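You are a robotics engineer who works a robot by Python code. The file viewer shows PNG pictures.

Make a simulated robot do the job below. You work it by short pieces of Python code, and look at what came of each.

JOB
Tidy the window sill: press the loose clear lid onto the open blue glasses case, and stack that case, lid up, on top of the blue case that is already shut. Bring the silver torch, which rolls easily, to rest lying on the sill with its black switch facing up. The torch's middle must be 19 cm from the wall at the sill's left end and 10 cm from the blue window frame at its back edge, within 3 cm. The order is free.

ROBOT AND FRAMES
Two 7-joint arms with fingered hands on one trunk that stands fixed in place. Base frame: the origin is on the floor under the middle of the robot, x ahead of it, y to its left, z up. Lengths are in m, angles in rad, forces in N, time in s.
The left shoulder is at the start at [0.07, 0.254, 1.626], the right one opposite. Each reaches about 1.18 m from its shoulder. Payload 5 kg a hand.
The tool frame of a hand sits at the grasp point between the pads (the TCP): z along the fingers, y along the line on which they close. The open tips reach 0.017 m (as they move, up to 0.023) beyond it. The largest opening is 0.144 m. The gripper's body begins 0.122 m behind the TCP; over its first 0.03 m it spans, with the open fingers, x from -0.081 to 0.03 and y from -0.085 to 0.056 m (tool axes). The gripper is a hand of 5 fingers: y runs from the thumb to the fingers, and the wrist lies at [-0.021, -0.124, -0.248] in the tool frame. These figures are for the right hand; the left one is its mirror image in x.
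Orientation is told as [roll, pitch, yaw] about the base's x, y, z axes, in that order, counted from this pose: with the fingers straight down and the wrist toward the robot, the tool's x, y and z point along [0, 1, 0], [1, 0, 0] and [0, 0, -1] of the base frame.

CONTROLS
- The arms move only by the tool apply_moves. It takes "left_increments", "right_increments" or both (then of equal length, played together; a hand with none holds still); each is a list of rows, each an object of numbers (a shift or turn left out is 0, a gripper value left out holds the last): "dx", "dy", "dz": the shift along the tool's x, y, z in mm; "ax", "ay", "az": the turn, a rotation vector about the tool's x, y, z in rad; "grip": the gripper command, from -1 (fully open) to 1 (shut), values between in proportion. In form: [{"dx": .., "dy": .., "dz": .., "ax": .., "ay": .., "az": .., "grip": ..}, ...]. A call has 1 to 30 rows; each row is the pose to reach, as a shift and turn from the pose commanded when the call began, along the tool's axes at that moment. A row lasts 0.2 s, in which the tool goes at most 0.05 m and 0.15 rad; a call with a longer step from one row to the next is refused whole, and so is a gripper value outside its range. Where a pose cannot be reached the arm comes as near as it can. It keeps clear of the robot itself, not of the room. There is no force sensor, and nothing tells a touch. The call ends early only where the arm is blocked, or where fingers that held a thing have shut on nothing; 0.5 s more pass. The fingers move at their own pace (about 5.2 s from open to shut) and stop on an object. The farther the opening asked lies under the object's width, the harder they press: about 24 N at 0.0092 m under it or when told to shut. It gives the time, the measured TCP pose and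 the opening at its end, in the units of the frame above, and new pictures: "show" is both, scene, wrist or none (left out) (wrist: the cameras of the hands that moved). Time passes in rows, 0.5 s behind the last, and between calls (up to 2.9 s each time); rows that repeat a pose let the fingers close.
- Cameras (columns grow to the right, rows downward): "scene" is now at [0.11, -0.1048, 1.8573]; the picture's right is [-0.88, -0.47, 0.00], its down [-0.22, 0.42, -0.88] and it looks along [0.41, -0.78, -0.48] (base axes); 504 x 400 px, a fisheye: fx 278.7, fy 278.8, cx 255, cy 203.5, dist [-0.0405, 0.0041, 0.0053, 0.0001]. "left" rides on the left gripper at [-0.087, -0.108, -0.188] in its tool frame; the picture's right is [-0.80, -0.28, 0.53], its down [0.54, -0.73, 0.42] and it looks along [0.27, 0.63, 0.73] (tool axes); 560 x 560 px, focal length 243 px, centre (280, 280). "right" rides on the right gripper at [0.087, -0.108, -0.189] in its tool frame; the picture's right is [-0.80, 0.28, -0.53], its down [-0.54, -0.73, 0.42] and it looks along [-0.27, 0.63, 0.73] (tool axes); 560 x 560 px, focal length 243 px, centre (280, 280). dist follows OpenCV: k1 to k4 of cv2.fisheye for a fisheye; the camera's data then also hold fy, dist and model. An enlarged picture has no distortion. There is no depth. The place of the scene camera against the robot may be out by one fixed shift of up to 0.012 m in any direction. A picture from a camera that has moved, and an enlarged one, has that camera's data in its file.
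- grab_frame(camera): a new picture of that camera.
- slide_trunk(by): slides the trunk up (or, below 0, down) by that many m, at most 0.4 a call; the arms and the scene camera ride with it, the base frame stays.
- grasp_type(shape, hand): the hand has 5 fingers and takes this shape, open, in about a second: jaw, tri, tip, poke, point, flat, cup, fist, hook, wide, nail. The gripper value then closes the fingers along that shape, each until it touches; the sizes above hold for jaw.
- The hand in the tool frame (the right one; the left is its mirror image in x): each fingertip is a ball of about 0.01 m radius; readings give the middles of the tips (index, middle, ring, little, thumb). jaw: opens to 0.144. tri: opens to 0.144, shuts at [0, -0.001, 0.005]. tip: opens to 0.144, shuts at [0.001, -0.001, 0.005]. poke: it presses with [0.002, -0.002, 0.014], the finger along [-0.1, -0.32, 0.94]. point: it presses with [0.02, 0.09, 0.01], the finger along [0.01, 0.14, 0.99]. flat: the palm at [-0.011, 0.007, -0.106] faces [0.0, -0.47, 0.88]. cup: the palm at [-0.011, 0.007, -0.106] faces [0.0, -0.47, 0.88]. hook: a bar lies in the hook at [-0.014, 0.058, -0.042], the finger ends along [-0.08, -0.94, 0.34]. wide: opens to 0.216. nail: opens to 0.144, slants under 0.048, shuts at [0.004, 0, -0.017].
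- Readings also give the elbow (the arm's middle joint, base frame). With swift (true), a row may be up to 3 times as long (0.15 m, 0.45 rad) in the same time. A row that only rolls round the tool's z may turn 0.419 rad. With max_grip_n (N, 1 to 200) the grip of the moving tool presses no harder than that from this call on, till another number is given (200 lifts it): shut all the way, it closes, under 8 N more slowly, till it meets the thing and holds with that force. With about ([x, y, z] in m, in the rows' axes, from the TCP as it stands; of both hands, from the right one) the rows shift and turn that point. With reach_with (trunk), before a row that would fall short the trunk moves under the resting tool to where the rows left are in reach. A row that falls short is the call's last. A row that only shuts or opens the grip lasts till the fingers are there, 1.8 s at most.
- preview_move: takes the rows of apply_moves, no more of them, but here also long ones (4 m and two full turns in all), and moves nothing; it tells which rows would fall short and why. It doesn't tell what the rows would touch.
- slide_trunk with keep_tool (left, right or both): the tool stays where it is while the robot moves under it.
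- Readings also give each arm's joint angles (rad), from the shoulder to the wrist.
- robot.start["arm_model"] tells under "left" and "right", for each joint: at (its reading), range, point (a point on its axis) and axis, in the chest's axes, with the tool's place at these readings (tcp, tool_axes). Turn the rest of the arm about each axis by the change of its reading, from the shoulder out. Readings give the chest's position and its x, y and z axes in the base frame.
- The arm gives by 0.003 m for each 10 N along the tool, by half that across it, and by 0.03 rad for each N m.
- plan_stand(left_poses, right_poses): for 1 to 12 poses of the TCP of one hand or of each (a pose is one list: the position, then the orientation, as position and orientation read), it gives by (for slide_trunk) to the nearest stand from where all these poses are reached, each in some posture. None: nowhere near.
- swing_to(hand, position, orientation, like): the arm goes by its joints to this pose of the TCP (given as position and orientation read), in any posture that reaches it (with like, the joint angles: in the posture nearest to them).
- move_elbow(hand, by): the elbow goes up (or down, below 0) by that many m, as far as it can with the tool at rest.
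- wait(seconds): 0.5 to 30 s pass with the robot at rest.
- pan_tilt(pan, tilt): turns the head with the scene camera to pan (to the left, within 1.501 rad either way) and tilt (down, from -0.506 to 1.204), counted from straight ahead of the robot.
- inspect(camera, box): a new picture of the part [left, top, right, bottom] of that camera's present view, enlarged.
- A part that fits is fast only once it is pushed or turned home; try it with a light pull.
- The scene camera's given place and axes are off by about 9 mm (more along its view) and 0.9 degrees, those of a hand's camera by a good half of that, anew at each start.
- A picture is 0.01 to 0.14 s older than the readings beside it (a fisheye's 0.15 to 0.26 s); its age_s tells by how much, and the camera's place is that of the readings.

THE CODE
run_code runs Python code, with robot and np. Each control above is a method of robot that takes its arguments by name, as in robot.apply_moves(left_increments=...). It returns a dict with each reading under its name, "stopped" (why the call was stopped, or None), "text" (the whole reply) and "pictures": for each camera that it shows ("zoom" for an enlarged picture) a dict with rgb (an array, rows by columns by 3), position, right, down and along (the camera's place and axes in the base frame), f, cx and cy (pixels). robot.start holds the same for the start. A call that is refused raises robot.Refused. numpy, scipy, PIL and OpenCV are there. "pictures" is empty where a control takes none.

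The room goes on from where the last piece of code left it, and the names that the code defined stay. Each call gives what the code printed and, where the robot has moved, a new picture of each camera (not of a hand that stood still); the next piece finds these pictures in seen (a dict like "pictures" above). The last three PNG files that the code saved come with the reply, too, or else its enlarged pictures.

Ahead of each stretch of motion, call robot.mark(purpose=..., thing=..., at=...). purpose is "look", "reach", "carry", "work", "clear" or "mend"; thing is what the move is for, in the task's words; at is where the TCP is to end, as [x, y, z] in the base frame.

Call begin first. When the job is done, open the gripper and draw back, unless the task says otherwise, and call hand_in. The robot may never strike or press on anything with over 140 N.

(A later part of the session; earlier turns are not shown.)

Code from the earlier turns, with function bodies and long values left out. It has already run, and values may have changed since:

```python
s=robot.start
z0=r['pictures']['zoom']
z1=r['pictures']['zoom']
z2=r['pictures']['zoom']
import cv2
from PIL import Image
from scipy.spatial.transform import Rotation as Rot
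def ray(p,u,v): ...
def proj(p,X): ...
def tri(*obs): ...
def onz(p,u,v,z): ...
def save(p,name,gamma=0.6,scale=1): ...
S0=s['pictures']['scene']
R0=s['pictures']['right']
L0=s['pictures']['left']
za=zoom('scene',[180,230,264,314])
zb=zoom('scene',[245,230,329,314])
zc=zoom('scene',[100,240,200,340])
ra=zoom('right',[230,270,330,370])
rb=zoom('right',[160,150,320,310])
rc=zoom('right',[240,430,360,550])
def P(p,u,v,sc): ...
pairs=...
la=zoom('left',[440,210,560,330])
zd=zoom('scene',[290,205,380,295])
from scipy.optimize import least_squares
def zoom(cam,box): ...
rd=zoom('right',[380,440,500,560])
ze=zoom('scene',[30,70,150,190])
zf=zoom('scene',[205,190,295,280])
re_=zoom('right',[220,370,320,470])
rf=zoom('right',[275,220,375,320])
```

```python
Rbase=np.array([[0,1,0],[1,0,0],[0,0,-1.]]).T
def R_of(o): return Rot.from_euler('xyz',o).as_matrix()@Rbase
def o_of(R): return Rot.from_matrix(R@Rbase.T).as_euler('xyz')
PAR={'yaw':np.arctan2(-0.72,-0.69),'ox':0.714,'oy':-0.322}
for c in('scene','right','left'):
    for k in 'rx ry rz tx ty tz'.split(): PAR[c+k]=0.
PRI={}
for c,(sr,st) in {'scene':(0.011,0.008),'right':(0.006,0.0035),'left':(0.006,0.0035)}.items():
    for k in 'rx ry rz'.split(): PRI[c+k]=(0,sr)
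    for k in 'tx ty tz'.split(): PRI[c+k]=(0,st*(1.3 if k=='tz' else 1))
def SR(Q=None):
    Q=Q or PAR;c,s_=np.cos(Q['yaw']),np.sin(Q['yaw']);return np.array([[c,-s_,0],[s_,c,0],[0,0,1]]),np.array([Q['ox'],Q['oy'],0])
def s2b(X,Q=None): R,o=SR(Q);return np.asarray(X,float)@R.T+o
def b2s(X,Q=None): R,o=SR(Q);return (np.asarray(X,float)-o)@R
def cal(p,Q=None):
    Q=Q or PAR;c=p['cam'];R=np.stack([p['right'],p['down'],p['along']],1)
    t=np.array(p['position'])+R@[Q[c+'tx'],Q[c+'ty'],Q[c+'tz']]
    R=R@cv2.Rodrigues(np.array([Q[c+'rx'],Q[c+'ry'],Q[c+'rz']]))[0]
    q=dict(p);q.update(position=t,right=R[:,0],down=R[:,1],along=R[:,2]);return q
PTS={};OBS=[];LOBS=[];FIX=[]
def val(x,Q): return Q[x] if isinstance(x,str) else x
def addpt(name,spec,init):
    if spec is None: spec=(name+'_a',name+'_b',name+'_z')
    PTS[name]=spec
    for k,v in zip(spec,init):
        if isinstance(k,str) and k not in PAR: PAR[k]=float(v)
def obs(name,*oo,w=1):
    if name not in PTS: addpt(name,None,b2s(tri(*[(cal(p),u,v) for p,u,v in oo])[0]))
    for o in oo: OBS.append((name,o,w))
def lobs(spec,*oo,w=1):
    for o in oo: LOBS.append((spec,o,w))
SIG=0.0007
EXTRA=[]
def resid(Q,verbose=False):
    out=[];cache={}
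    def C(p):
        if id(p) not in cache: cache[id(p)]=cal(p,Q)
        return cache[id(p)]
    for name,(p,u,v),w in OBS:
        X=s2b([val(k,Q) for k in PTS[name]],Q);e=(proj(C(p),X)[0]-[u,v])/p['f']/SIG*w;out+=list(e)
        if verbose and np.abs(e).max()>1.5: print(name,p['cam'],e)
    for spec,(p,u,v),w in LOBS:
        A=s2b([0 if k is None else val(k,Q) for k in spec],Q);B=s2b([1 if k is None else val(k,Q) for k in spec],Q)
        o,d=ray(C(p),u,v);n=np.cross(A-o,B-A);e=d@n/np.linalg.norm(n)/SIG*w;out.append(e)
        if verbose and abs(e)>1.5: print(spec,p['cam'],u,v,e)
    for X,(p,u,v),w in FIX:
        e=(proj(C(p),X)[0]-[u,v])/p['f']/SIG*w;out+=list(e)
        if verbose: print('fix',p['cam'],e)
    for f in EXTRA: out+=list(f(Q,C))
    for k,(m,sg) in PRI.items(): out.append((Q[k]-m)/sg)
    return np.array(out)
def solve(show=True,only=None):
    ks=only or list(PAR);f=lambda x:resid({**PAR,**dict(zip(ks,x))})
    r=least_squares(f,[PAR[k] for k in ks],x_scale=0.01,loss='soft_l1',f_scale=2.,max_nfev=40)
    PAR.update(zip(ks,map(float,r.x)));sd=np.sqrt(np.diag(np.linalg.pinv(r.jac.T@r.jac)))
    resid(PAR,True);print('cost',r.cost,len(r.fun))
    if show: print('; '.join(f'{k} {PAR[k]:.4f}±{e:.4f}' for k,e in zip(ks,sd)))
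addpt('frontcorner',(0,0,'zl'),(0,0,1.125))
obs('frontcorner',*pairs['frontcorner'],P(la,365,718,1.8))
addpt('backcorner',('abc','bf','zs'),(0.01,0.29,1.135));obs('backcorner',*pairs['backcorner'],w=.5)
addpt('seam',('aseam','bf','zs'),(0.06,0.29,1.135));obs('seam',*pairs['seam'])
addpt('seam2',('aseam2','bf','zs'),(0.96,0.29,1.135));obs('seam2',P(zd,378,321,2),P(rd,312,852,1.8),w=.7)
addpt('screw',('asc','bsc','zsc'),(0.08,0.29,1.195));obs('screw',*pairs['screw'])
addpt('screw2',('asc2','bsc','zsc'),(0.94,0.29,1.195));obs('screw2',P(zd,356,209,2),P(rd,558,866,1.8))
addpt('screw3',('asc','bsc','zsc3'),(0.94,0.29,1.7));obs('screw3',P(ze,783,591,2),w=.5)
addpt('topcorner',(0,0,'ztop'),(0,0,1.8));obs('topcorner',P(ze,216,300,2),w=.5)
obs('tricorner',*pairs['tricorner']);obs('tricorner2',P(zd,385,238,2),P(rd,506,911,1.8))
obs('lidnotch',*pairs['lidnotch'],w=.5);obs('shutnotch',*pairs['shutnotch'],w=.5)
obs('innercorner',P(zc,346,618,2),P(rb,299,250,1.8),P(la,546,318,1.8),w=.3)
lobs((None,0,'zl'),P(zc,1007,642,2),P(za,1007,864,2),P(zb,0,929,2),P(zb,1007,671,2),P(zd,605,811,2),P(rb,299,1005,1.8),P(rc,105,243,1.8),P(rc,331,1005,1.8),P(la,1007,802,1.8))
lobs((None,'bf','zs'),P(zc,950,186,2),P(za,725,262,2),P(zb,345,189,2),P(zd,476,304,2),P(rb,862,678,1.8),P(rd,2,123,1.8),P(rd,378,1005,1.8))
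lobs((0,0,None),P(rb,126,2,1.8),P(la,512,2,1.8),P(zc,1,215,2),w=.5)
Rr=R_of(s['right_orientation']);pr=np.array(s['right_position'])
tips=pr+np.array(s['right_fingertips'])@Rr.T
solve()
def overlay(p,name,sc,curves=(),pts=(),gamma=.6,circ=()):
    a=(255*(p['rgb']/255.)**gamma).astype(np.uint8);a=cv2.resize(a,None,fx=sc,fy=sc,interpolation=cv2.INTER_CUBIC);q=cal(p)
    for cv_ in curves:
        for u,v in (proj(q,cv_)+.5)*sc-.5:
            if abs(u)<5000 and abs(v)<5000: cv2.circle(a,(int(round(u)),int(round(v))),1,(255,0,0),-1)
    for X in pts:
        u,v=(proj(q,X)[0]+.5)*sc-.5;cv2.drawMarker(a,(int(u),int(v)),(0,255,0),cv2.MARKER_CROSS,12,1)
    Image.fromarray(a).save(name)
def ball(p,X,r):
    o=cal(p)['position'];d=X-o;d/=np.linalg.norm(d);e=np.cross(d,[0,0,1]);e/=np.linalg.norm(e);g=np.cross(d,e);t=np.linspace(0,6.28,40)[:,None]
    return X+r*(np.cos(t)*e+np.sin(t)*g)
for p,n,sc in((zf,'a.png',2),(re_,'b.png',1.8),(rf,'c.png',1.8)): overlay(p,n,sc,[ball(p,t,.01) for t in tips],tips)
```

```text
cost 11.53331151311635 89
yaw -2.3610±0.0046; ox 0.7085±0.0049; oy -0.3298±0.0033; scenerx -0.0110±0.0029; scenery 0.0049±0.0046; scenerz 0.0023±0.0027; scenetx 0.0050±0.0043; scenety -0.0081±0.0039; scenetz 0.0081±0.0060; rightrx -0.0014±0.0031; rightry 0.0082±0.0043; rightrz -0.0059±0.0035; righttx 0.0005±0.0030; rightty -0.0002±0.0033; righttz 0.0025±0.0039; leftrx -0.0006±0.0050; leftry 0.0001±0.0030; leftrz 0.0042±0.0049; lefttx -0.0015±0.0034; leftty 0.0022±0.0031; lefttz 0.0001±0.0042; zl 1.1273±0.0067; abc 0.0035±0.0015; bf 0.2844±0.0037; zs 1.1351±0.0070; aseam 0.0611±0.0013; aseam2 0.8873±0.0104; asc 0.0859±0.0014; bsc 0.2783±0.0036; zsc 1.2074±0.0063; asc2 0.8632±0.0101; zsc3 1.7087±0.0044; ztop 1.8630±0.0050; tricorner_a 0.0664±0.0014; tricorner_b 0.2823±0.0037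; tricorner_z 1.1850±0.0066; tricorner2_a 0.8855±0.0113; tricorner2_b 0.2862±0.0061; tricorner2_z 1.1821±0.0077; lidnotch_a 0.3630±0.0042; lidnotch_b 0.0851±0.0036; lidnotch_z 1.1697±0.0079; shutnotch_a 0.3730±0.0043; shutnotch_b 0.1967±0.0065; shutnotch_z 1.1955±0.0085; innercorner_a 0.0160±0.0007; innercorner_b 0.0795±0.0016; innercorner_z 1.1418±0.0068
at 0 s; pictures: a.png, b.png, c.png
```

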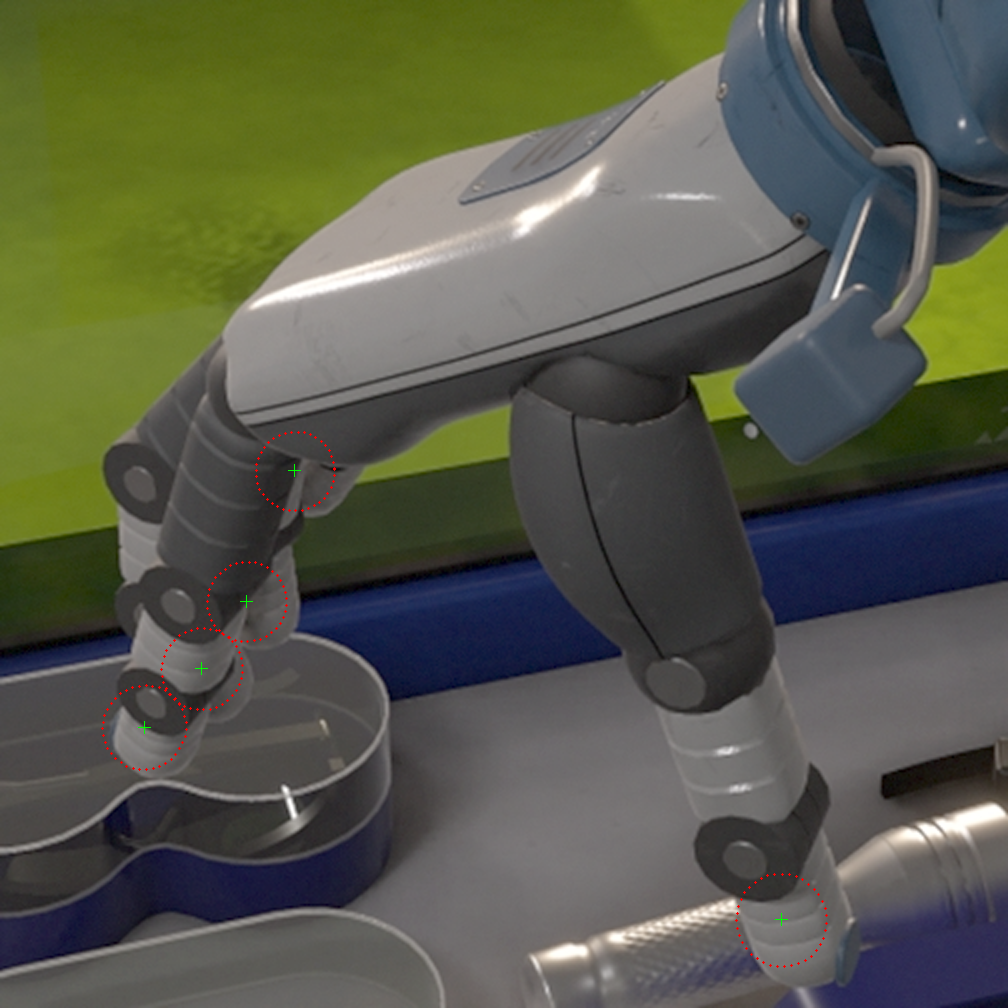

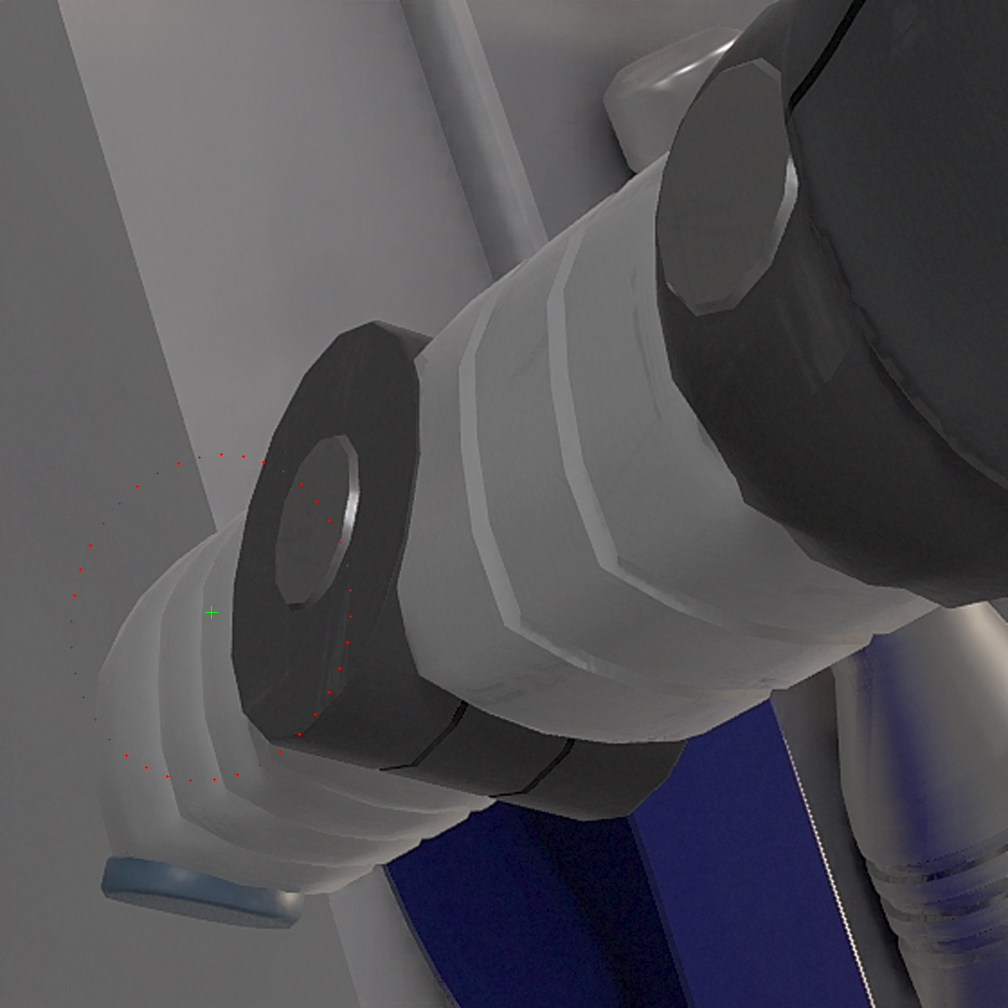

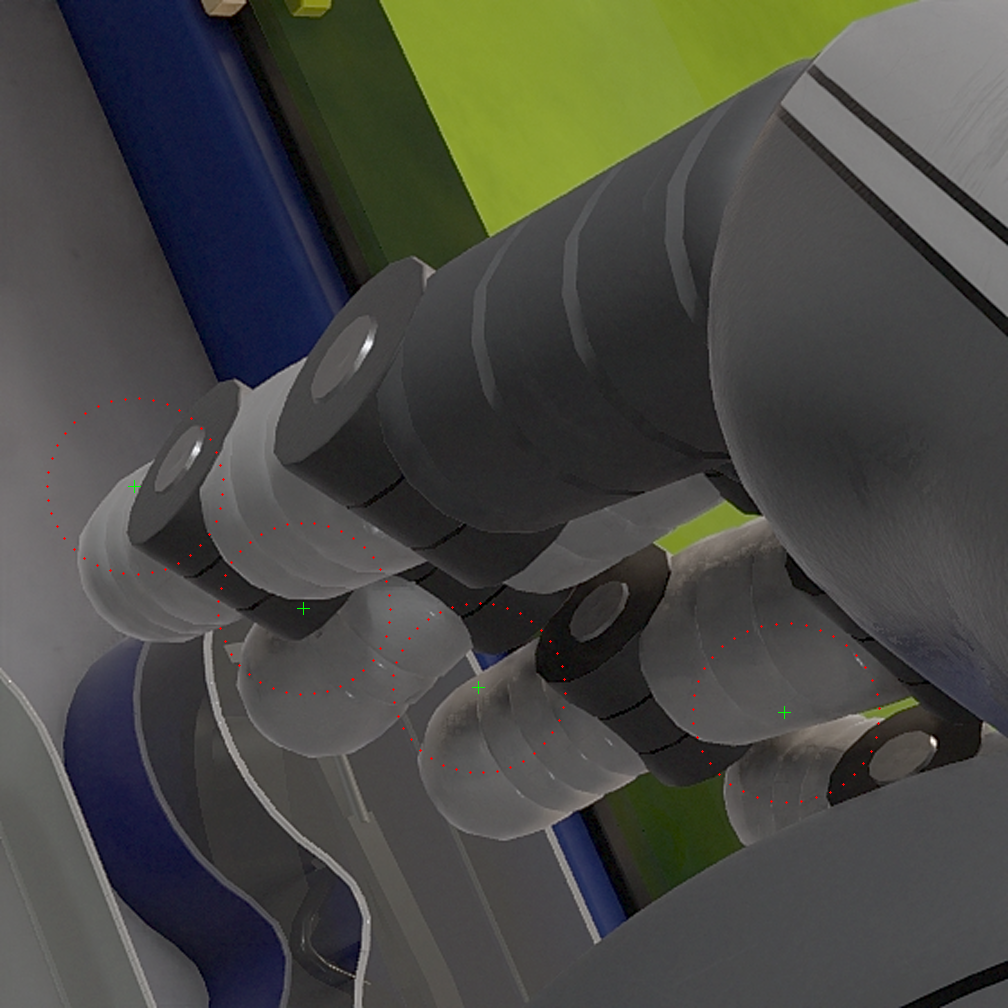

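```python
for i,(u,v) in {0:(163,555),1:(325,672),2:(505,752),4:(235,715)}.items(): FIX.append((tips[i],P(rf if i<4 else re_,u,v,1.8),0.12))
for i,(u,v) in {0:(157,738),1:(212,681),2:(261,609),4:(797,938)}.items(): FIX.append((tips[i],P(zf,u,v,2),0.3))
obs('cap1',P(zf,745,859,2),P(re_,314,520,1.8),w=.5);obs('cap2',P(zf,676,683,2),P(re_,722,187,1.8),w=.5)
obs('cap3',P(zf,151,704,2),P(rf,177,459,1.8),w=.5);obs('cap4',P(zf,176,606,2),P(rf,340,358,1.8),w=.5)
solve()
def onplane(o,axis,value):
    p,u,v=o;c,d=ray(cal(p),u,v);c=b2s(c);d=d@SR()[0];return c+d*(value-c[axis])/d[axis]
def rectify(p,axis,value,r0,r1,res=0.0002,gamma=.6):
    ax=[i for i in range(3) if i!=axis]
    U,V=np.meshgrid(np.arange(r0[0],r0[1],res),np.arange(r1[1],r1[0],-res))
    X=np.zeros(U.shape+(3,));X[...,axis]=value;X[...,ax[0]]=U;X[...,ax[1]]=V
    uv=proj(cal(p),s2b(X.reshape(-1,3))).reshape(U.shape+(2,)).astype(np.float32)
    return cv2.remap((255*(p['rgb']/255.)**gamma).astype(np.uint8),uv[...,0],uv[...,1],cv2.INTER_CUBIC)
zt=PAR['lidnotch_z']
A=rectify(za,2,zt,(0.26,0.46),(0.05,0.15));B=rectify(ra,2,zt,(0.26,0.46),(0.05,0.15))
Image.fromarray(np.vstack([A,B])).save('a.png')
print('case lobes on ledge',onplane(P(zb,425,782,2),2,PAR['zl']),onplane(P(zb,700,722,2),2,PAR['zl']))
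print('torch',onplane(P(zb,105,563,2),2,PAR['zs']+.016),onplane(P(zb,580,435,2),2,PAR['zs']+.022))
print('strap',onplane(P(zb,447,350,2),2,PAR['zs']+.02),b2s(tri(*[(cal(p),u,v) for p,u,v in pairs['strap']])[0]))
print('opennotch',b2s(tri(*[(cal(p),u,v) for p,u,v in pairs['opennotch']])[0]))
```

```text
fix right [-0.758  -0.3966]
fix right [-0.3576 -0.0892]
fix right [-0.7994 -0.1343]
fix right [ 0.1917 -0.311 ]
fix scene [ 0.0859 -0.1564]
fix scene [ 0.5551 -0.4228]
fix scene [-0.0028  0.1649]
fix scene [ 0.3908 -0.6936]
cost 16.8441493995719 121
yaw -2.3577±0.0039; ox 0.7042±0.0036; oy -0.3283±0.0018; scenerx -0.0095±0.0025; scenery -0.0005±0.0038; scenerz 0.0016±0.0023; scenetx 0.0049±0.0027; scenety -0.0083±0.0022; scenetz 0.0138±0.0041; rightrx 0.0010±0.0028; rightry 0.0126±0.0032; rightrz -0.0097±0.0030; righttx -0.0027±0.0010; rightty -0.0067±0.0011; righttz 0.0026±0.0017; leftrx -0.0009±0.0047; leftry -0.0000±0.0029; leftrz 0.0029±0.0045; lefttx -0.0004±0.0030; leftty 0.0022±0.0026; lefttz -0.0020±0.0038; zl 1.1383±0.0037; abc 0.0030±0.0015; bf 0.2794±0.0027; zs 1.1468±0.0040; aseam 0.0595±0.0012; aseam2 0.8707±0.0071; asc 0.0844±0.0011; bsc 0.2722±0.0027; zsc 1.2184±0.0034; asc2 0.8462±0.0069; zsc3 1.7106±0.0022; ztop 1.8620±0.0028; tricorner_a 0.0651±0.0013; tricorner_b 0.2765±0.0028; tricorner_z 1.1962±0.0036; tricorner2_a 0.8699±0.0082; tricorner2_b 0.2821±0.0053; tricorner2_z 1.1921±0.0052; lidnotch_a 0.3561±0.0029; lidnotch_b 0.0806±0.0034; lidnotch_z 1.1839±0.0055; shutnotch_a 0.3659±0.0030; shutnotch_b 0.1884±0.0058; shutnotch_z 1.2101±0.0061; innercorner_a 0.0158±0.0007; innercorner_b 0.0777±0.0014; innercorner_z 1.1529±0.0041; cap1_a 0.4531±0.0035; cap1_b -0.1104±0.0021; cap1_z 1.4142±0.0030; cap2_a 0.4389±0.0034; cap2_b -0.1036±0.0032; cap2_z 1.4599±0.0035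; cap3_a 0.3424±0.0028; cap3_b -0.0088±0.0024; cap3_z 1.4034±0.0026; cap4_a 0.3487±0.0029; cap4_b -0.0187±0.0025; cap4_z 1.4376±0.0023
case lobes on ledge [0.5437 0.0129 1.1383] [0.634  0.0095 1.1383]
torch [0.47   0.1043 1.1628] [0.636  0.1078 1.1688]
strap [0.6108 0.1619 1.1668] [0.6094 0.1607 1.1731]
opennotch [0.6    0.0092 1.1575]
at 0 s; pictures: a.png
```

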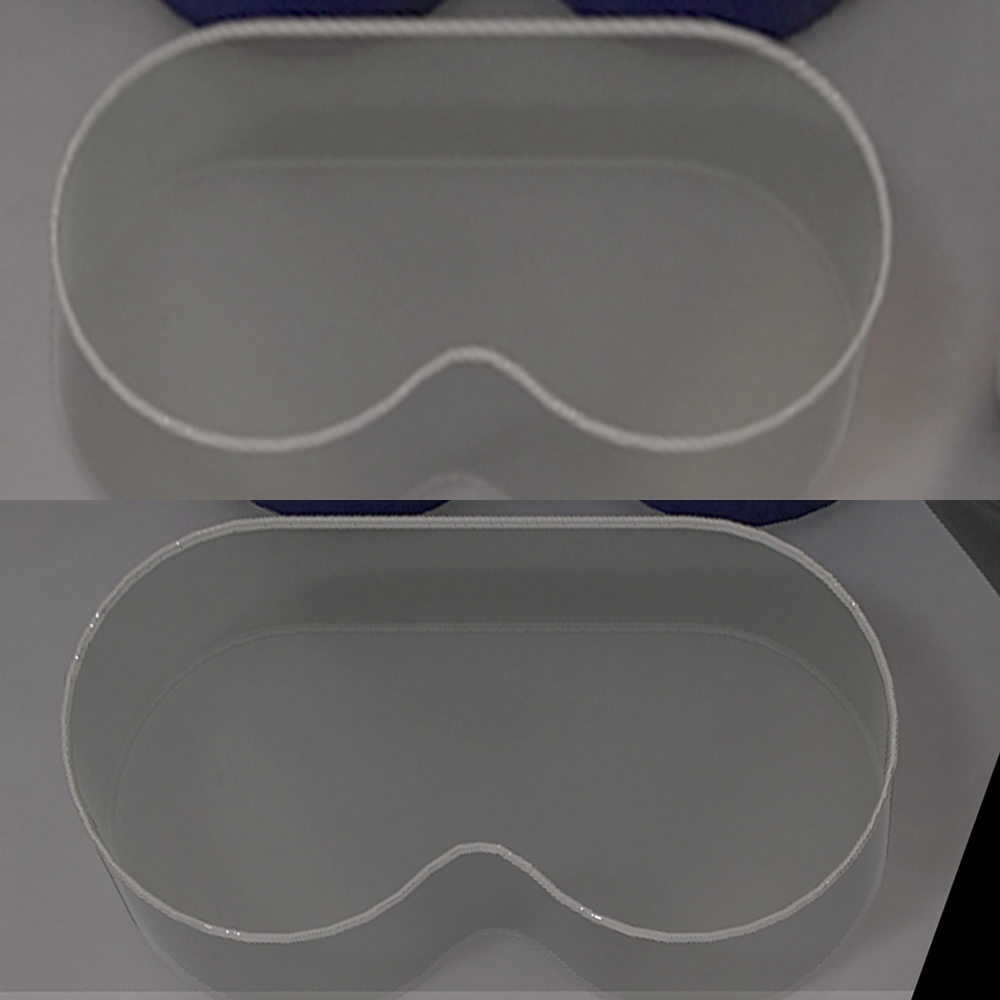

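```python
AM=s['arm_model']
def fk(q,hand='right',st=None):
    st=st or ST;m=AM[hand];T=np.eye(4);pts=[]
    for i in range(7):
        p=np.array(m['point'][i]);ax=np.array(m['axis'][i]);ax/=np.linalg.norm(ax)
        pts.append(T[:3,:3]@p+T[:3,3])
        Ri=cv2.Rodrigues(ax*(q[i]-m['at'][i]))[0];Ti=np.eye(4);Ti[:3,:3]=Ri;Ti[:3,3]=p-Ri@p;T=T@Ti
    C=np.array(st['chest axes']).T;c=np.array(st['chest position'])
    return c+C@(T[:3,:3]@m['tcp']+T[:3,3]),C@T[:3,:3]@np.array(m['tool_axes']).T,c+np.array(pts)@C.T
ST=s
print(fk(s['right_joint angles']))
def ik(p,R,q0,hand='right',st=None,wq=0.003):
    rg=np.array(AM[hand]['range']);q0=np.clip(q0,rg[:,0]+1e-3,rg[:,1]-1e-3)
    def f(q):
        a,B,_=fk(q,hand,st);return np.r_[a-p,0.3*Rot.from_matrix(B@R.T).as_rotvec(),wq*(q-q0)]
    r=least_squares(f,q0,bounds=(rg[:,0],rg[:,1]),max_nfev=60);return r.x,np.linalg.norm(r.fun[:6])
def Rs(z,y):
    z=np.array(z,float);z/=np.linalg.norm(z);y=np.array(y,float);y-=z*(y@z);y/=np.linalg.norm(y)
    return SR()[0]@np.stack([np.cross(y,z),y,z],1)
print('tcp',b2s(s['right_position']),'joints',b2s(fk(s['right_joint angles'])[2]))
print('left',b2s(s['left_position']),b2s(fk(s['left_joint angles'],'left')[2]))
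rng=np.random.default_rng(0);rg=np.array(AM['right']['range'])
def sols(ps,R,n=14,st=None,hand='right'):
    out=[]
    for i in range(n):
        q,e=ik(s2b(ps),R,np.array(ST[hand+'_joint angles']) if i==0 else rng.uniform(rg[:,0],rg[:,1]),hand,st=st,wq=.001)
        if e<.002: out.append(q);print(i,q.round(2),'elbow',b2s(fk(q,hand,st)[2][3]).round(2))
    return out
Rpick=Rs([0,1,0],[0,0,1]);Rdown=Rs([0,0,-1],[0,1,0])
print('pick');sols([.595,.02,1.222],Rpick)
print('place');sols([.16,.19,1.165],Rdown)
def row(p0,R0_,p,R,g=None):
    d=R0_.T@(p-p0)*1000;a=Rot.from_matrix(R0_.T@R).as_rotvec()
    r=dict(zip('dx dy dz ax ay az'.split(),map(float,np.r_[d,a])))
    if g is not None:r['grip']=float(g)
    return r
pv=robot.preview_move(right_increments=[row(pr,Rr,s2b([.595,-.07,1.222]),Rpick),row(pr,Rr,s2b([.595,.02,1.222]),Rpick)])
print(pv)
```

```text
(array([ 0.3744, -0.5794,  1.3928]), array([[-0.0012,  1.    ,  0.0029],
       [ 1.    ,  0.0011, -0.0007],
       [-0.0008,  0.0029, -1.    ]]), array([[ 0.0701, -0.1723,  1.6257],
       [ 0.0702, -0.2543,  1.6258],
       [ 0.0408, -0.334 ,  1.7376],
       [-0.0061, -0.5449,  1.9863],
       [ 0.0831, -0.5845,  1.8823],
       [ 0.2494, -0.6008,  1.6406],
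       [ 0.2826, -0.6007,  1.5968]]))
tcp [ 0.4089 -0.0488  1.3891] joints [[ 0.3389 -0.5581  1.6257]
 [ 0.3968 -0.5     1.6258]
 [ 0.4738 -0.4643  1.7376]
 [ 0.656  -0.3481  1.9863]
 [ 0.6207 -0.2571  1.8823]
 [ 0.5145 -0.1281  1.6406]
 [ 0.4909 -0.1047  1.5968]]
left [-0.1447 -0.1698  1.4029] [[ 0.0965 -0.8014  1.6257]
 [ 0.0386 -0.8594  1.6257]
 [-0.0531 -0.7826  1.5522]
 [-0.2564 -0.5743  1.3978]
 [-0.2095 -0.4615  1.4713]
 [-0.0697 -0.2787  1.654 ]
 [-0.0932 -0.2552  1.6102]]
pick
1 [-0.96  1.16 -0.24  1.74  1.71  2.01 -0.56] elbow [ 0.8  -0.3   1.49]
2 [-0.53 -0.03  0.88  1.74 -2.86 -0.84 -3.  ] elbow [ 0.56 -0.64  1.21]
3 [ 0.9   0.23  2.56  1.74  1.43 -2.01 -1.86] elbow [ 0.25 -0.17  1.32]
4 [-0.8   0.3   0.52  1.74 -2.23 -1.1   2.82] elbow [ 0.72 -0.6   1.3 ]
5 [ 0.72  0.02  2.33  1.74 -1.48  1.71  1.29] elbow [ 0.22 -0.27  1.26]
6 [ 0.24 -0.23  1.76  1.74  2.16 -1.16 -2.05] elbow [ 0.27 -0.48  1.17]
7 [-0.53 -0.03  0.88  1.74 -2.86 -0.84 -3.  ] elbow [ 0.56 -0.64  1.21]
10 [ 0.12 -0.25  1.63  1.74  2.3  -1.06 -2.14] elbow [ 0.3  -0.52  1.17]
13 [ 0.68 -0.01  2.28  1.74 -1.43  1.65  1.28] elbow [ 0.21 -0.29  1.25]
place
0 [ 0.77  1.17 -1.01  1.72  0.61 -1.28  1.42] elbow [ 0.58 -0.09  1.49]
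1 [ 1.78 -0.2   2.33  1.72  2.34  0.45  1.78] elbow [ 0.02 -0.22  1.7 ]
4 [ 1.79 -0.18  2.35  1.72  2.35  0.43  1.75] elbow [ 0.03 -0.22  1.7 ]
5 [ 0.39  0.15  0.4   1.72 -0.23 -1.52  0.29] elbow [ 0.31 -0.3   1.21]
6 [ 1.93  1.04 -2.56  1.72  0.84 -0.9   1.88] elbow [ 0.5  -0.05  1.69]
10 [ 0.32  0.79 -0.2   1.72  0.3  -1.49  0.98] elbow [ 0.53 -0.17  1.32]
{'stopped': None, 'text': 'right hand would fall short: row 1, 2 (row 1: joint 4 at its end (1 is at the shoulder); short by 0.202 m and 1.396 rad; another posture of the arm reaches the last pose; with reach_with the robot looks for a place from which the rows are in reach)\nright fingertips at the last pose, as now bent (base frame): [[0.304, -0.758, 1.304], [0.287, -0.777, 1.305], [0.267, -0.789, 1.306], [0.233, -0.786, 1.303], [0.297, -0.763, 1.14]]', 'right hand would fall short': 'row 1, 2 (row 1: joint 4 at its end (1 is at the shoulder); short by 0.202 m and 1.396 rad; another posture of the arm reaches the last pose; with reach_with the robot looks for a place from which the rows are in reach)', 'right fingertips at the last pose, as now bent (base frame)': [[0.304, -0.758, 1.304], [0.287, -0.777, 1.305], [0.267, -0.789, 1.306], [0.233, -0.786, 1.303], [0.297, -0.763, 1.14]], 'pictures': {}}
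at 0 s; pictures: scene
```

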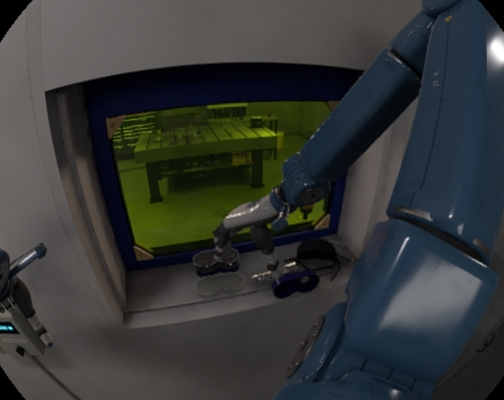

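```python
q0=np.array(s['right_joint angles'])
HP=np.array([[.009,.082,.005],[-.061,.08,-.027],[-.039,.083,0],[0,-.083,.003],[.087,-.108,-.189],[0,.09,-.05]])
def simswing(qa,qb,n=11):
    for t in np.linspace(0,1,n):
        p,R,J=fk(qa+(qb-qa)*t);H=b2s(p+HP@R.T)
        print(round(t,2),'tcp',b2s(p).round(3),'maxb',H[:,1].max().round(3),'minz',H[:4,2].min().round(3),'z',(SR()[0].T@R[:,2]).round(2),'elb',b2s(J[3]).round(2),'wr',b2s(J[5]).round(2))
for g in ([-0.8,0.3,0.52,1.9,0.91,1.1,-0.32],[-0.9,0.7,0.2,1.9,1.2,1.3,-0.32],[-0.6,0.1,0.8,1.9,0.5,0.8,0]):
    q,e=ik(s2b([.59,-.08,1.235]),Rpick,np.array(g),wq=.001);print(q,e);simswing(q0,q)
```

```text
[-0.9572  0.1753  0.4858  1.8933  0.8555  1.1709 -0.3303] 5.165270372318734e-07
0.0 tcp [ 0.411 -0.055  1.393] maxb 0.045 minz 1.388 z [-0.  0. -1.] elb [ 0.66 -0.35  1.99] wr [ 0.51 -0.13  1.64]
0.1 tcp [ 0.3   -0.073  1.344] maxb 0.02 minz 1.332 z [-0.16 -0.07 -0.98] elb [ 0.67 -0.25  1.92] wr [ 0.46 -0.1   1.57]
0.2 tcp [ 0.201 -0.106  1.318] maxb -0.021 minz 1.29 z [-0.37 -0.14 -0.92] elb [ 0.68 -0.18  1.83] wr [ 0.41 -0.09  1.5 ]
0.3 tcp [ 0.122 -0.134  1.317] maxb -0.054 minz 1.27 z [-0.58 -0.2  -0.79] elb [ 0.69 -0.15  1.72] wr [ 0.37 -0.09  1.44]
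0.4 tcp [ 0.072 -0.141  1.333] maxb -0.062 minz 1.269 z [-0.78 -0.18 -0.6 ] elb [ 0.71 -0.15  1.61] wr [ 0.34 -0.1   1.38]
0.5 tcp [ 0.057 -0.121  1.353] maxb -0.042 minz 1.277 z [-0.92 -0.07 -0.38] elb [ 0.72 -0.18  1.51] wr [ 0.33 -0.11  1.33]
0.6 tcp [ 0.084 -0.08   1.36 ] maxb -0.006 minz 1.28 z [-0.97  0.15 -0.18] elb [ 0.74 -0.25  1.42] wr [ 0.35 -0.13  1.28]
0.7 tcp [ 0.156 -0.032  1.346] maxb 0.026 minz 1.265 z [-0.9   0.43 -0.05] elb [ 0.75 -0.34  1.36] wr [ 0.38 -0.15  1.23]
0.8 tcp [ 0.272 -0.003  1.312] maxb 0.035 minz 1.231 z [-0.7   0.71  0.01] elb [ 0.75 -0.45  1.32] wr [ 0.44 -0.18  1.18]
0.9 tcp [ 0.423 -0.013  1.268] maxb 0.005 minz 1.186 z [-0.38  0.92  0.01] elb [ 0.74 -0.57  1.32] wr [ 0.52 -0.24  1.14]
1.0 tcp [ 0.59  -0.08   1.235] maxb -0.075 minz 1.152 z [-0.  1. -0.] elb [ 0.72 -0.68  1.34] wr [ 0.61 -0.33  1.11]
[-1.082   0.4771  0.2644  1.8934  1.1334  1.464  -0.5258] 1.0792935961242913e-06
0.0 tcp [ 0.411 -0.055  1.393] maxb 0.045 minz 1.388 z [-0.  0. -1.] elb [ 0.66 -0.35  1.99] wr [ 0.51 -0.13  1.64]
0.1 tcp [ 0.312 -0.073  1.345] maxb 0.021 minz 1.334 z [-0.16 -0.07 -0.99] elb [ 0.66 -0.26  1.93] wr [ 0.47 -0.1   1.57]
0.2 tcp [ 0.225 -0.103  1.315] maxb -0.016 minz 1.288 z [-0.35 -0.14 -0.93] elb [ 0.67 -0.19  1.85] wr [ 0.43 -0.09  1.5 ]
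0.3 tcp [ 0.156 -0.129  1.303] maxb -0.047 minz 1.259 z [-0.55 -0.19 -0.81] elb [ 0.68 -0.15  1.76] wr [ 0.4  -0.09  1.44]
0.4 tcp [ 0.11  -0.139  1.306] maxb -0.057 minz 1.245 z [-0.75 -0.18 -0.64] elb [ 0.7  -0.14  1.66] wr [ 0.38 -0.1   1.37]
0.5 tcp [ 0.095 -0.126  1.313] maxb -0.044 minz 1.241 z [-0.89 -0.07 -0.45] elb [ 0.72 -0.16  1.57] wr [ 0.37 -0.12  1.31]
0.6 tcp [ 0.116 -0.094  1.314] maxb -0.017 minz 1.236 z [-0.95  0.14 -0.26] elb [ 0.74 -0.21  1.49] wr [ 0.38 -0.15  1.26]
0.7 tcp [ 0.18  -0.054  1.301] maxb 0.008 minz 1.221 z [-0.9   0.42 -0.13] elb [ 0.77 -0.28  1.43] wr [ 0.41 -0.17  1.21]
0.8 tcp [ 0.286 -0.027  1.276] maxb 0.015 minz 1.195 z [-0.7   0.71 -0.06] elb [ 0.79 -0.38  1.4 ] wr [ 0.46 -0.21  1.16]
0.9 tcp [ 0.427 -0.03   1.249] maxb -0.009 minz 1.166 z [-0.39  0.92 -0.03] elb [ 0.8  -0.48  1.39] wr [ 0.53 -0.26  1.13]
1.0 tcp [ 0.59  -0.08   1.235] maxb -0.075 minz 1.152 z [-0.  1. -0.] elb [ 0.8  -0.59  1.4 ] wr [ 0.61 -0.33  1.11]
[-0.7603 -0.1023  0.7535  1.8933  0.4506  0.9466  0.0024] 8.099761785991497e-07
0.0 tcp [ 0.411 -0.055  1.393] maxb 0.045 minz 1.388 z [-0.  0. -1.] elb [ 0.66 -0.35  1.99] wr [ 0.51 -0.13  1.64]
0.1 tcp [ 0.284 -0.072  1.35 ] maxb 0.02 minz 1.335 z [-0.18 -0.06 -0.98] elb [ 0.68 -0.25  1.91] wr [ 0.45 -0.1   1.57]
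0.2 tcp [ 0.17  -0.105  1.338] maxb -0.023 minz 1.305 z [-0.41 -0.13 -0.9 ] elb [ 0.69 -0.18  1.81] wr [ 0.39 -0.08  1.51]
0.3 tcp [ 0.083 -0.131  1.358] maxb -0.055 minz 1.304 z [-0.64 -0.18 -0.75] elb [ 0.7  -0.15  1.69] wr [ 0.34 -0.08  1.46]
0.4 tcp [ 0.032 -0.132  1.396] maxb -0.058 minz 1.326 z [-0.83 -0.16 -0.53] elb [ 0.71 -0.15  1.57] wr [ 0.31 -0.09  1.42]
0.5 tcp [ 0.025 -0.101  1.434] maxb -0.028 minz 1.354 z [-0.96 -0.04 -0.28] elb [ 0.71 -0.2   1.46] wr [ 0.3  -0.09  1.38]
0.6 tcp [ 0.066 -0.047  1.45 ] maxb 0.018 minz 1.367 z [-0.98  0.18 -0.06] elb [ 0.71 -0.27  1.36] wr [ 0.32 -0.09  1.34]
0.7 tcp [0.154 0.007 1.431] maxb 0.055 minz 1.349 z [-0.89  0.46  0.09] elb [ 0.7  -0.37  1.29] wr [ 0.37 -0.1   1.28]
0.8 tcp [0.281 0.034 1.378] maxb 0.062 minz 1.297 z [-0.67  0.73  0.13] elb [ 0.68 -0.49  1.25] wr [ 0.44 -0.13  1.22]
0.9 tcp [0.434 0.01  1.305] maxb 0.021 minz 1.223 z [-0.36  0.93  0.09] elb [ 0.65 -0.61  1.24] wr [ 0.52 -0.21  1.16]
1.0 tcp [ 0.59  -0.08   1.235] maxb -0.075 minz 1.152 z [-0.  1. -0.] elb [ 0.6  -0.73  1.27] wr [ 0.61 -0.33  1.11]
at 0 s; pictures: none, as the robot has not moved
```

```python
from scipy.spatial.transform import Slerp
from scipy.interpolate import PchipInterpolator
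CMD=[pr.copy(),Rr.copy()]
def slerp(A,B,t): return A@Rot.from_rotvec(t*Rot.from_matrix(A.T@B).as_rotvec()).as_matrix()
def ang(A,B): return np.linalg.norm(Rot.from_matrix(A.T@B).as_rotvec())
def path(wps,start=None,v=0.04,w=0.13,ease=True):
    # wps: list of (sill position,R); smooth, eased rows
    st=start or CMD
    Ps=[b2s(st[0])]+[np.array(a,float) for a,_ in wps];Rs_=[st[1]]+[b for _,b in wps]
    T=np.r_[0,np.cumsum([max(np.linalg.norm(Ps[i+1]-Ps[i])/v,ang(Rs_[i],Rs_[i+1])/w,1e-3) for i in range(len(wps))])]
    fp=PchipInterpolator(T,np.array(Ps));fr=Slerp(T,Rot.from_matrix(Rs_))
    tt=np.linspace(0,T[-1],400);pp=fp(tt);rr=fr(tt)
    c=np.r_[0,np.cumsum(np.maximum(np.linalg.norm(np.diff(pp,axis=0),axis=1)/v,(rr[:-1].inv()*rr[1:]).magnitude()/w)+1e-9)]
    for n in range(1,200):
        st_=np.array([min(1,(i+1)/2.5,(n-i)/2.5) if ease else 1 for i in range(n)])
        if st_.sum()>=c[-1]:break
    ts=np.clip(np.interp(np.cumsum(st_)/st_.sum()*c[-1],c,tt),0,T[-1])
    return [(s2b(fp(t)),fr(t).as_matrix()) for t in ts]
def rows(pl,g=None):
    gs=g if isinstance(g,(list,np.ndarray)) else [g]*len(pl)
    return [row(CMD[0],CMD[1],p,R,k) for (p,R),k in zip(pl,gs)]
def prev(pl):
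    if len(pl)>30: pl=[pl[int(round(i))] for i in np.linspace(0,len(pl)-1,30)]
    print(robot.preview_move(right_increments=rows(pl))['text'].split('\n')[0])
def simpath(pl,q=None,every=2):
    q=np.array(ST['right_joint angles']) if q is None else q
    for i,(p,R) in enumerate(pl):
        q,e=ik(p,R,q,wq=.002);J=fk(q)[2];H=b2s(p+HP@R.T)
        if i%every==0 or i==len(pl)-1: print(i,b2s(p).round(3),q.round(2),'e%.3f'%e,'elb',b2s(J[3]).round(2),'maxb %.3f minz %.3f'%(H[:,1].max(),H[:4,2].min()))
    return q
pl1=path([([.51,-.085,1.285],slerp(Rr,Rpick,.3)),([.59,-.085,1.235],Rpick)])
print(len(pl1));prev(pl1);q=simpath(pl1)
pl2=path([([.595,.02,1.222],Rpick)],pl1[-1])
pl3=path([([.595,.01,1.27],Rpick),([.40,.06,1.33],slerp(Rpick,Rdown,.55)),([.17,.18,1.24],Rdown),([.17,.18,1.17],Rdown)],pl2[-1])
prev(pl1+pl2);prev(pl1+pl2+pl3);simpath(pl2+pl3,q)
```

```text
16
right hand would fall short: row 12, 13, 14, 15, 16 (row 12: joint 3, 6 at its end (1 is at the shoulder); short by 0.008 m and 0.122 rad; another posture of the arm reaches the last pose; with reach_with the robot looks for a place from which the rows are in reach)
0 [ 0.419 -0.053  1.379] [ 0.14  2.57 -1.08  2.42  1.71  0.23  0.29] e0.000 elb [ 0.62 -0.33  2.  ] maxb 0.046 minz 1.373
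2 [ 0.463 -0.071  1.331] [ 0.04  2.48 -1.32  2.48  1.99  0.67 -0.18] e0.000 elb [ 0.62 -0.28  1.97] maxb 0.022 minz 1.311
4 [ 0.506 -0.085  1.288] [ 0.1   2.25 -1.6   2.47  1.95  1.07 -0.41] e0.000 elb [ 0.69 -0.25  1.89] maxb -0.003 minz 1.252
6 [ 0.531 -0.085  1.27 ] [ 0.17  2.06 -1.79  2.41  1.9   1.44 -0.5 ] e0.000 elb [ 0.73 -0.22  1.81] maxb -0.012 minz 1.218
8 [ 0.554 -0.085  1.256] [ 0.21  1.86 -1.92  2.3   1.86  1.79 -0.55] e0.000 elb [ 0.74 -0.2   1.72] maxb -0.026 minz 1.191
10 [ 0.572 -0.085  1.245] [ 0.86  1.74 -2.54  2.17  1.81  2.01 -0.6 ] e0.000 elb [ 0.77 -0.21  1.64] maxb -0.043 minz 1.170
12 [ 0.585 -0.085  1.238] [ 0.97  1.78 -2.57  2.15  1.82  2.01 -0.56] e0.058 elb [ 0.78 -0.23  1.65] maxb -0.062 minz 1.157
14 [ 0.59  -0.085  1.235] [ 1.05  1.83 -2.57  2.14  1.82  2.01 -0.55] e0.109 elb [ 0.79 -0.25  1.65] maxb -0.077 minz 1.152
15 [ 0.59  -0.085  1.235] [ 1.07  1.85 -2.57  2.14  1.82  2.01 -0.55] e0.120 elb [ 0.8  -0.25  1.65] maxb -0.080 minz 1.152
right hand would fall short: row 12, 13, 14, 15, 16, 17, 18, 19, 20, 21 (row 12: joint 3, 6 at its end (1 is at the shoulder); short by 0.008 m and 0.122 rad; another posture of the arm reaches the last pose; with reach_with the robot looks for a place from which the rows are in reach)
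right hand would fall short: row 9, 10, 11, 12, 13, 14, 15, 16, 17, 18 (row 9: joint 3, 6 at its end (1 is at the shoulder); short by 0.009 m and 0.122 rad; another posture of the arm reaches the last pose; with reach_with the robot looks for a place from which the rows are in reach)
0 [ 0.591 -0.073  1.233] [ 1.08  1.83 -2.57  2.12  1.84  2.01 -0.54] e0.116 elb [ 0.79 -0.25  1.65] maxb -0.068 minz 1.150
2 [ 0.593 -0.017  1.227] [ 1.13  1.76 -2.57  2.02  1.94  2.01 -0.49] e0.099 elb [ 0.78 -0.23  1.63] maxb -0.012 minz 1.144
4 [0.595 0.02  1.222] [ 1.15  1.71 -2.57  1.95  2.01  2.01 -0.44] e0.089 elb [ 0.76 -0.21  1.62] maxb 0.025 minz 1.139
6 [0.595 0.01  1.268] [ 1.21  1.8  -2.57  2.02  1.91  2.01 -0.51] e0.068 elb [ 0.79 -0.24  1.63] maxb 0.015 minz 1.185
8 [0.568 0.016 1.299] [ 1.22  1.79 -2.56  2.13  1.99  2.01 -0.59] e0.000 elb [ 0.78 -0.23  1.63] maxb 0.041 minz 1.217
10 [0.504 0.031 1.319] [ 1.19  1.92 -2.3   2.36  2.17  1.65 -0.78] e0.000 elb [ 0.81 -0.28  1.65] maxb 0.075 minz 1.245
12 [0.429 0.051 1.329] [ 1.26  1.92 -2.07  2.47  2.58  1.45 -1.03] e0.000 elb [ 0.81 -0.27  1.65] maxb 0.110 minz 1.266
14 [0.36  0.076 1.327] [ 2.12  2.   -2.57  2.45  2.86  1.35 -1.49] e0.024 elb [ 0.8  -0.29  1.51] maxb 0.147 minz 1.278
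16 [0.291 0.111 1.314] [ 1.99  1.74 -2.57  2.35  2.86  1.34 -1.21] e0.080 elb [ 0.76 -0.2   1.57] maxb 0.188 minz 1.276
18 [0.226 0.147 1.291] [ 0.31  0.09  0.49  2.12  2.86  1.53 -3.  ] e0.001 elb [ 0.32 -0.34  1.19] maxb 0.228 minz 1.266
20 [0.173 0.178 1.251] [ 0.46  0.1   0.46  1.87  2.84  1.63 -2.98] e0.000 elb [ 0.27 -0.29  1.22] maxb 0.266 minz 1.244
22 [0.17  0.18  1.186] [ 0.42  0.08  0.48  1.78  2.85  1.55 -2.96] e0.000 elb [ 0.28 -0.31  1.21] maxb 0.270 minz 1.181
23 [0.17 0.18 1.17] [ 0.41  0.08  0.49  1.76  2.86  1.52 -2.95] e0.000 elb [ 0.28 -0.31  1.21] maxb 0.270 minz 1.165
at 0 s; pictures: scene
```

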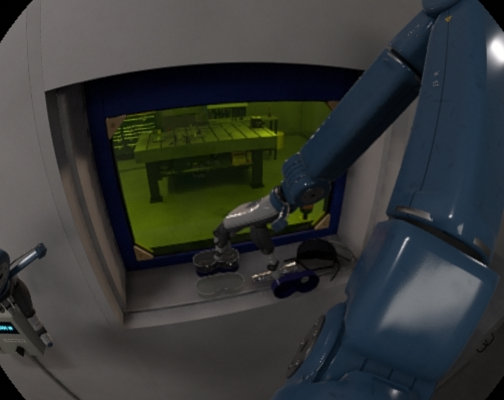

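```python
def ike(ps,R,ez,q0_):
    p=s2b(ps);q0_=np.clip(q0_,rg[:,0]+1e-3,rg[:,1]-1e-3)
    def f(q):
        a,B,J=fk(q);return np.r_[a-p,0.3*Rot.from_matrix(B@R.T).as_rotvec(),0.3*(J[3][2]-ez),0.0005*(q-q0_)]
    r=least_squares(f,q0_,bounds=(rg[:,0],rg[:,1]),max_nfev=80);return r.x,np.linalg.norm(r.fun[:7])
def dev(qa,qb):
    L=[fk(qa+(qb-qa)*t) for t in np.linspace(0,1,13)];p=np.array([l[0] for l in L]);d=p[-1]-p[0];t=np.clip((p-p[0])@d/(d@d),0,1)
    return np.linalg.norm(p-p[0]-t[:,None]*d,axis=1).max().round(3),round(sum(ang(L[i][1],L[i+1][1]) for i in range(12))-ang(L[0][1],L[-1][1]),2)
q=q0.copy();QS=[]
for p,R in pl1[:10]:
    q,e=ik(p,R,q,wq=.002);QS.append(q)
for ez in (1.45,1.4,1.33):
    qe,e=ike([.59,-.085,1.235],Rpick,ez,np.array([-0.95,0.3,0.4,1.9,0.9,1.2,-0.3]));print(ez,qe.round(2),round(e,4),[dev(x,qe) for x in [q0]+QS[1::2]])
for k in (2,4,6,8,10,12):
    for ez in (1.6,1.5,1.42):
        qm,e=ike(b2s(pl1[k][0]),pl1[k][1],ez,np.array([-0.4,1.4,-.4,2.3,1.1,.5,0]));print(k,ez,qm.round(2),round(e,4),dev(q0,qm))
```

```text
1.45 [-1.14  0.73  0.08  1.9   1.31  1.74 -0.62] 0.0 [(np.float64(0.305), np.float64(1.39)), (np.float64(0.274), np.float64(0.81)), (np.float64(0.261), np.float64(0.67)), (np.float64(0.251), np.float64(0.63)), (np.float64(0.239), np.float64(0.61)), (np.float64(0.223), np.float64(0.6))]
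1.4 [-1.08  0.45  0.28  1.9   1.11  1.45 -0.52] 0.0 [(np.float64(0.336), np.float64(1.49)), (np.float64(0.313), np.float64(1.02)), (np.float64(0.315), np.float64(0.93)), (np.float64(0.315), np.float64(0.93)), (np.float64(0.31), np.float64(0.94)), (np.float64(0.298), np.float64(0.95))]
1.33 [-0.94  0.13  0.51  1.9   0.81  1.14 -0.3 ] 0.0 [(np.float64(0.366), np.float64(1.61)), (np.float64(0.354), np.float64(1.3)), (np.float64(0.375), np.float64(1.29)), (np.float64(0.388), np.float64(1.35)), (np.float64(0.391), np.float64(1.41)), (np.float64(0.382), np.float64(1.47))]
2 1.6 [-1.15  2.57 -1.18  2.44  2.02  1.88  0.13] 0.0811 (np.float64(0.098), np.float64(0.58))
2 1.5 [-1.15  2.57 -1.18  2.44  2.03  1.88  0.13] 0.1023 (np.float64(0.098), np.float64(0.59))
2 1.42 [-1.15  2.57 -1.18  2.44  2.03  1.88  0.13] 0.1219 (np.float64(0.098), np.float64(0.59))
4 1.6 [-1.15  2.45 -1.09  2.46  2.16  1.94 -0.  ] 0.0455 (np.float64(0.121), np.float64(0.69))
4 1.5 [-1.15  2.42 -1.08  2.46  2.16  1.95 -0.02] 0.0749 (np.float64(0.123), np.float64(0.7))
4 1.42 [-1.15  2.4  -1.07  2.45  2.15  1.96 -0.04] 0.0985 (np.float64(0.125), np.float64(0.7))
6 1.6 [-1.04  2.14 -1.01  2.39  2.13  2.01 -0.25] 0.0391 (np.float64(0.144), np.float64(0.78))
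6 1.5 [-1.06  2.13 -0.98  2.38  2.13  2.01 -0.26] 0.0679 (np.float64(0.147), np.float64(0.78))
6 1.42 [-1.08  2.11 -0.96  2.36  2.13  2.01 -0.27] 0.0909 (np.float64(0.149), np.float64(0.79))
8 1.6 [-0.55  1.81 -1.29  2.29  1.96  2.01 -0.5 ] 0.0285 (np.float64(0.129), np.float64(0.77))
8 1.5 [-0.5   1.78 -1.31  2.27  1.94  2.01 -0.52] 0.0565 (np.float64(0.129), np.float64(0.77))
8 1.42 [-0.45  1.75 -1.35  2.26  1.93  2.01 -0.55] 0.0789 (np.float64(0.128), np.float64(0.77))
10 1.6 [ 0.89  1.73 -2.57  2.17  1.81  2.01 -0.6 ] 0.0117 (np.float64(0.043), np.float64(0.57))
10 1.5 [ 0.9   1.72 -2.57  2.17  1.82  2.01 -0.61] 0.0411 (np.float64(0.044), np.float64(0.57))
10 1.42 [ 0.9   1.71 -2.57  2.16  1.82  2.01 -0.61] 0.0647 (np.float64(0.044), np.float64(0.58))
12 1.6 [-1.15  1.18 -0.27  1.96  1.62  2.01 -0.71] 0.0462 (np.float64(0.254), np.float64(1.21))
12 1.5 [-1.15  1.17 -0.26  1.96  1.61  2.01 -0.71] 0.0394 (np.float64(0.256), np.float64(1.22))
12 1.42 [-1.15  1.15 -0.26  1.96  1.6   2.01 -0.71] 0.0485 (np.float64(0.257), np.float64(1.23))
at 0 s; pictures: none, as the robot has not moved
```

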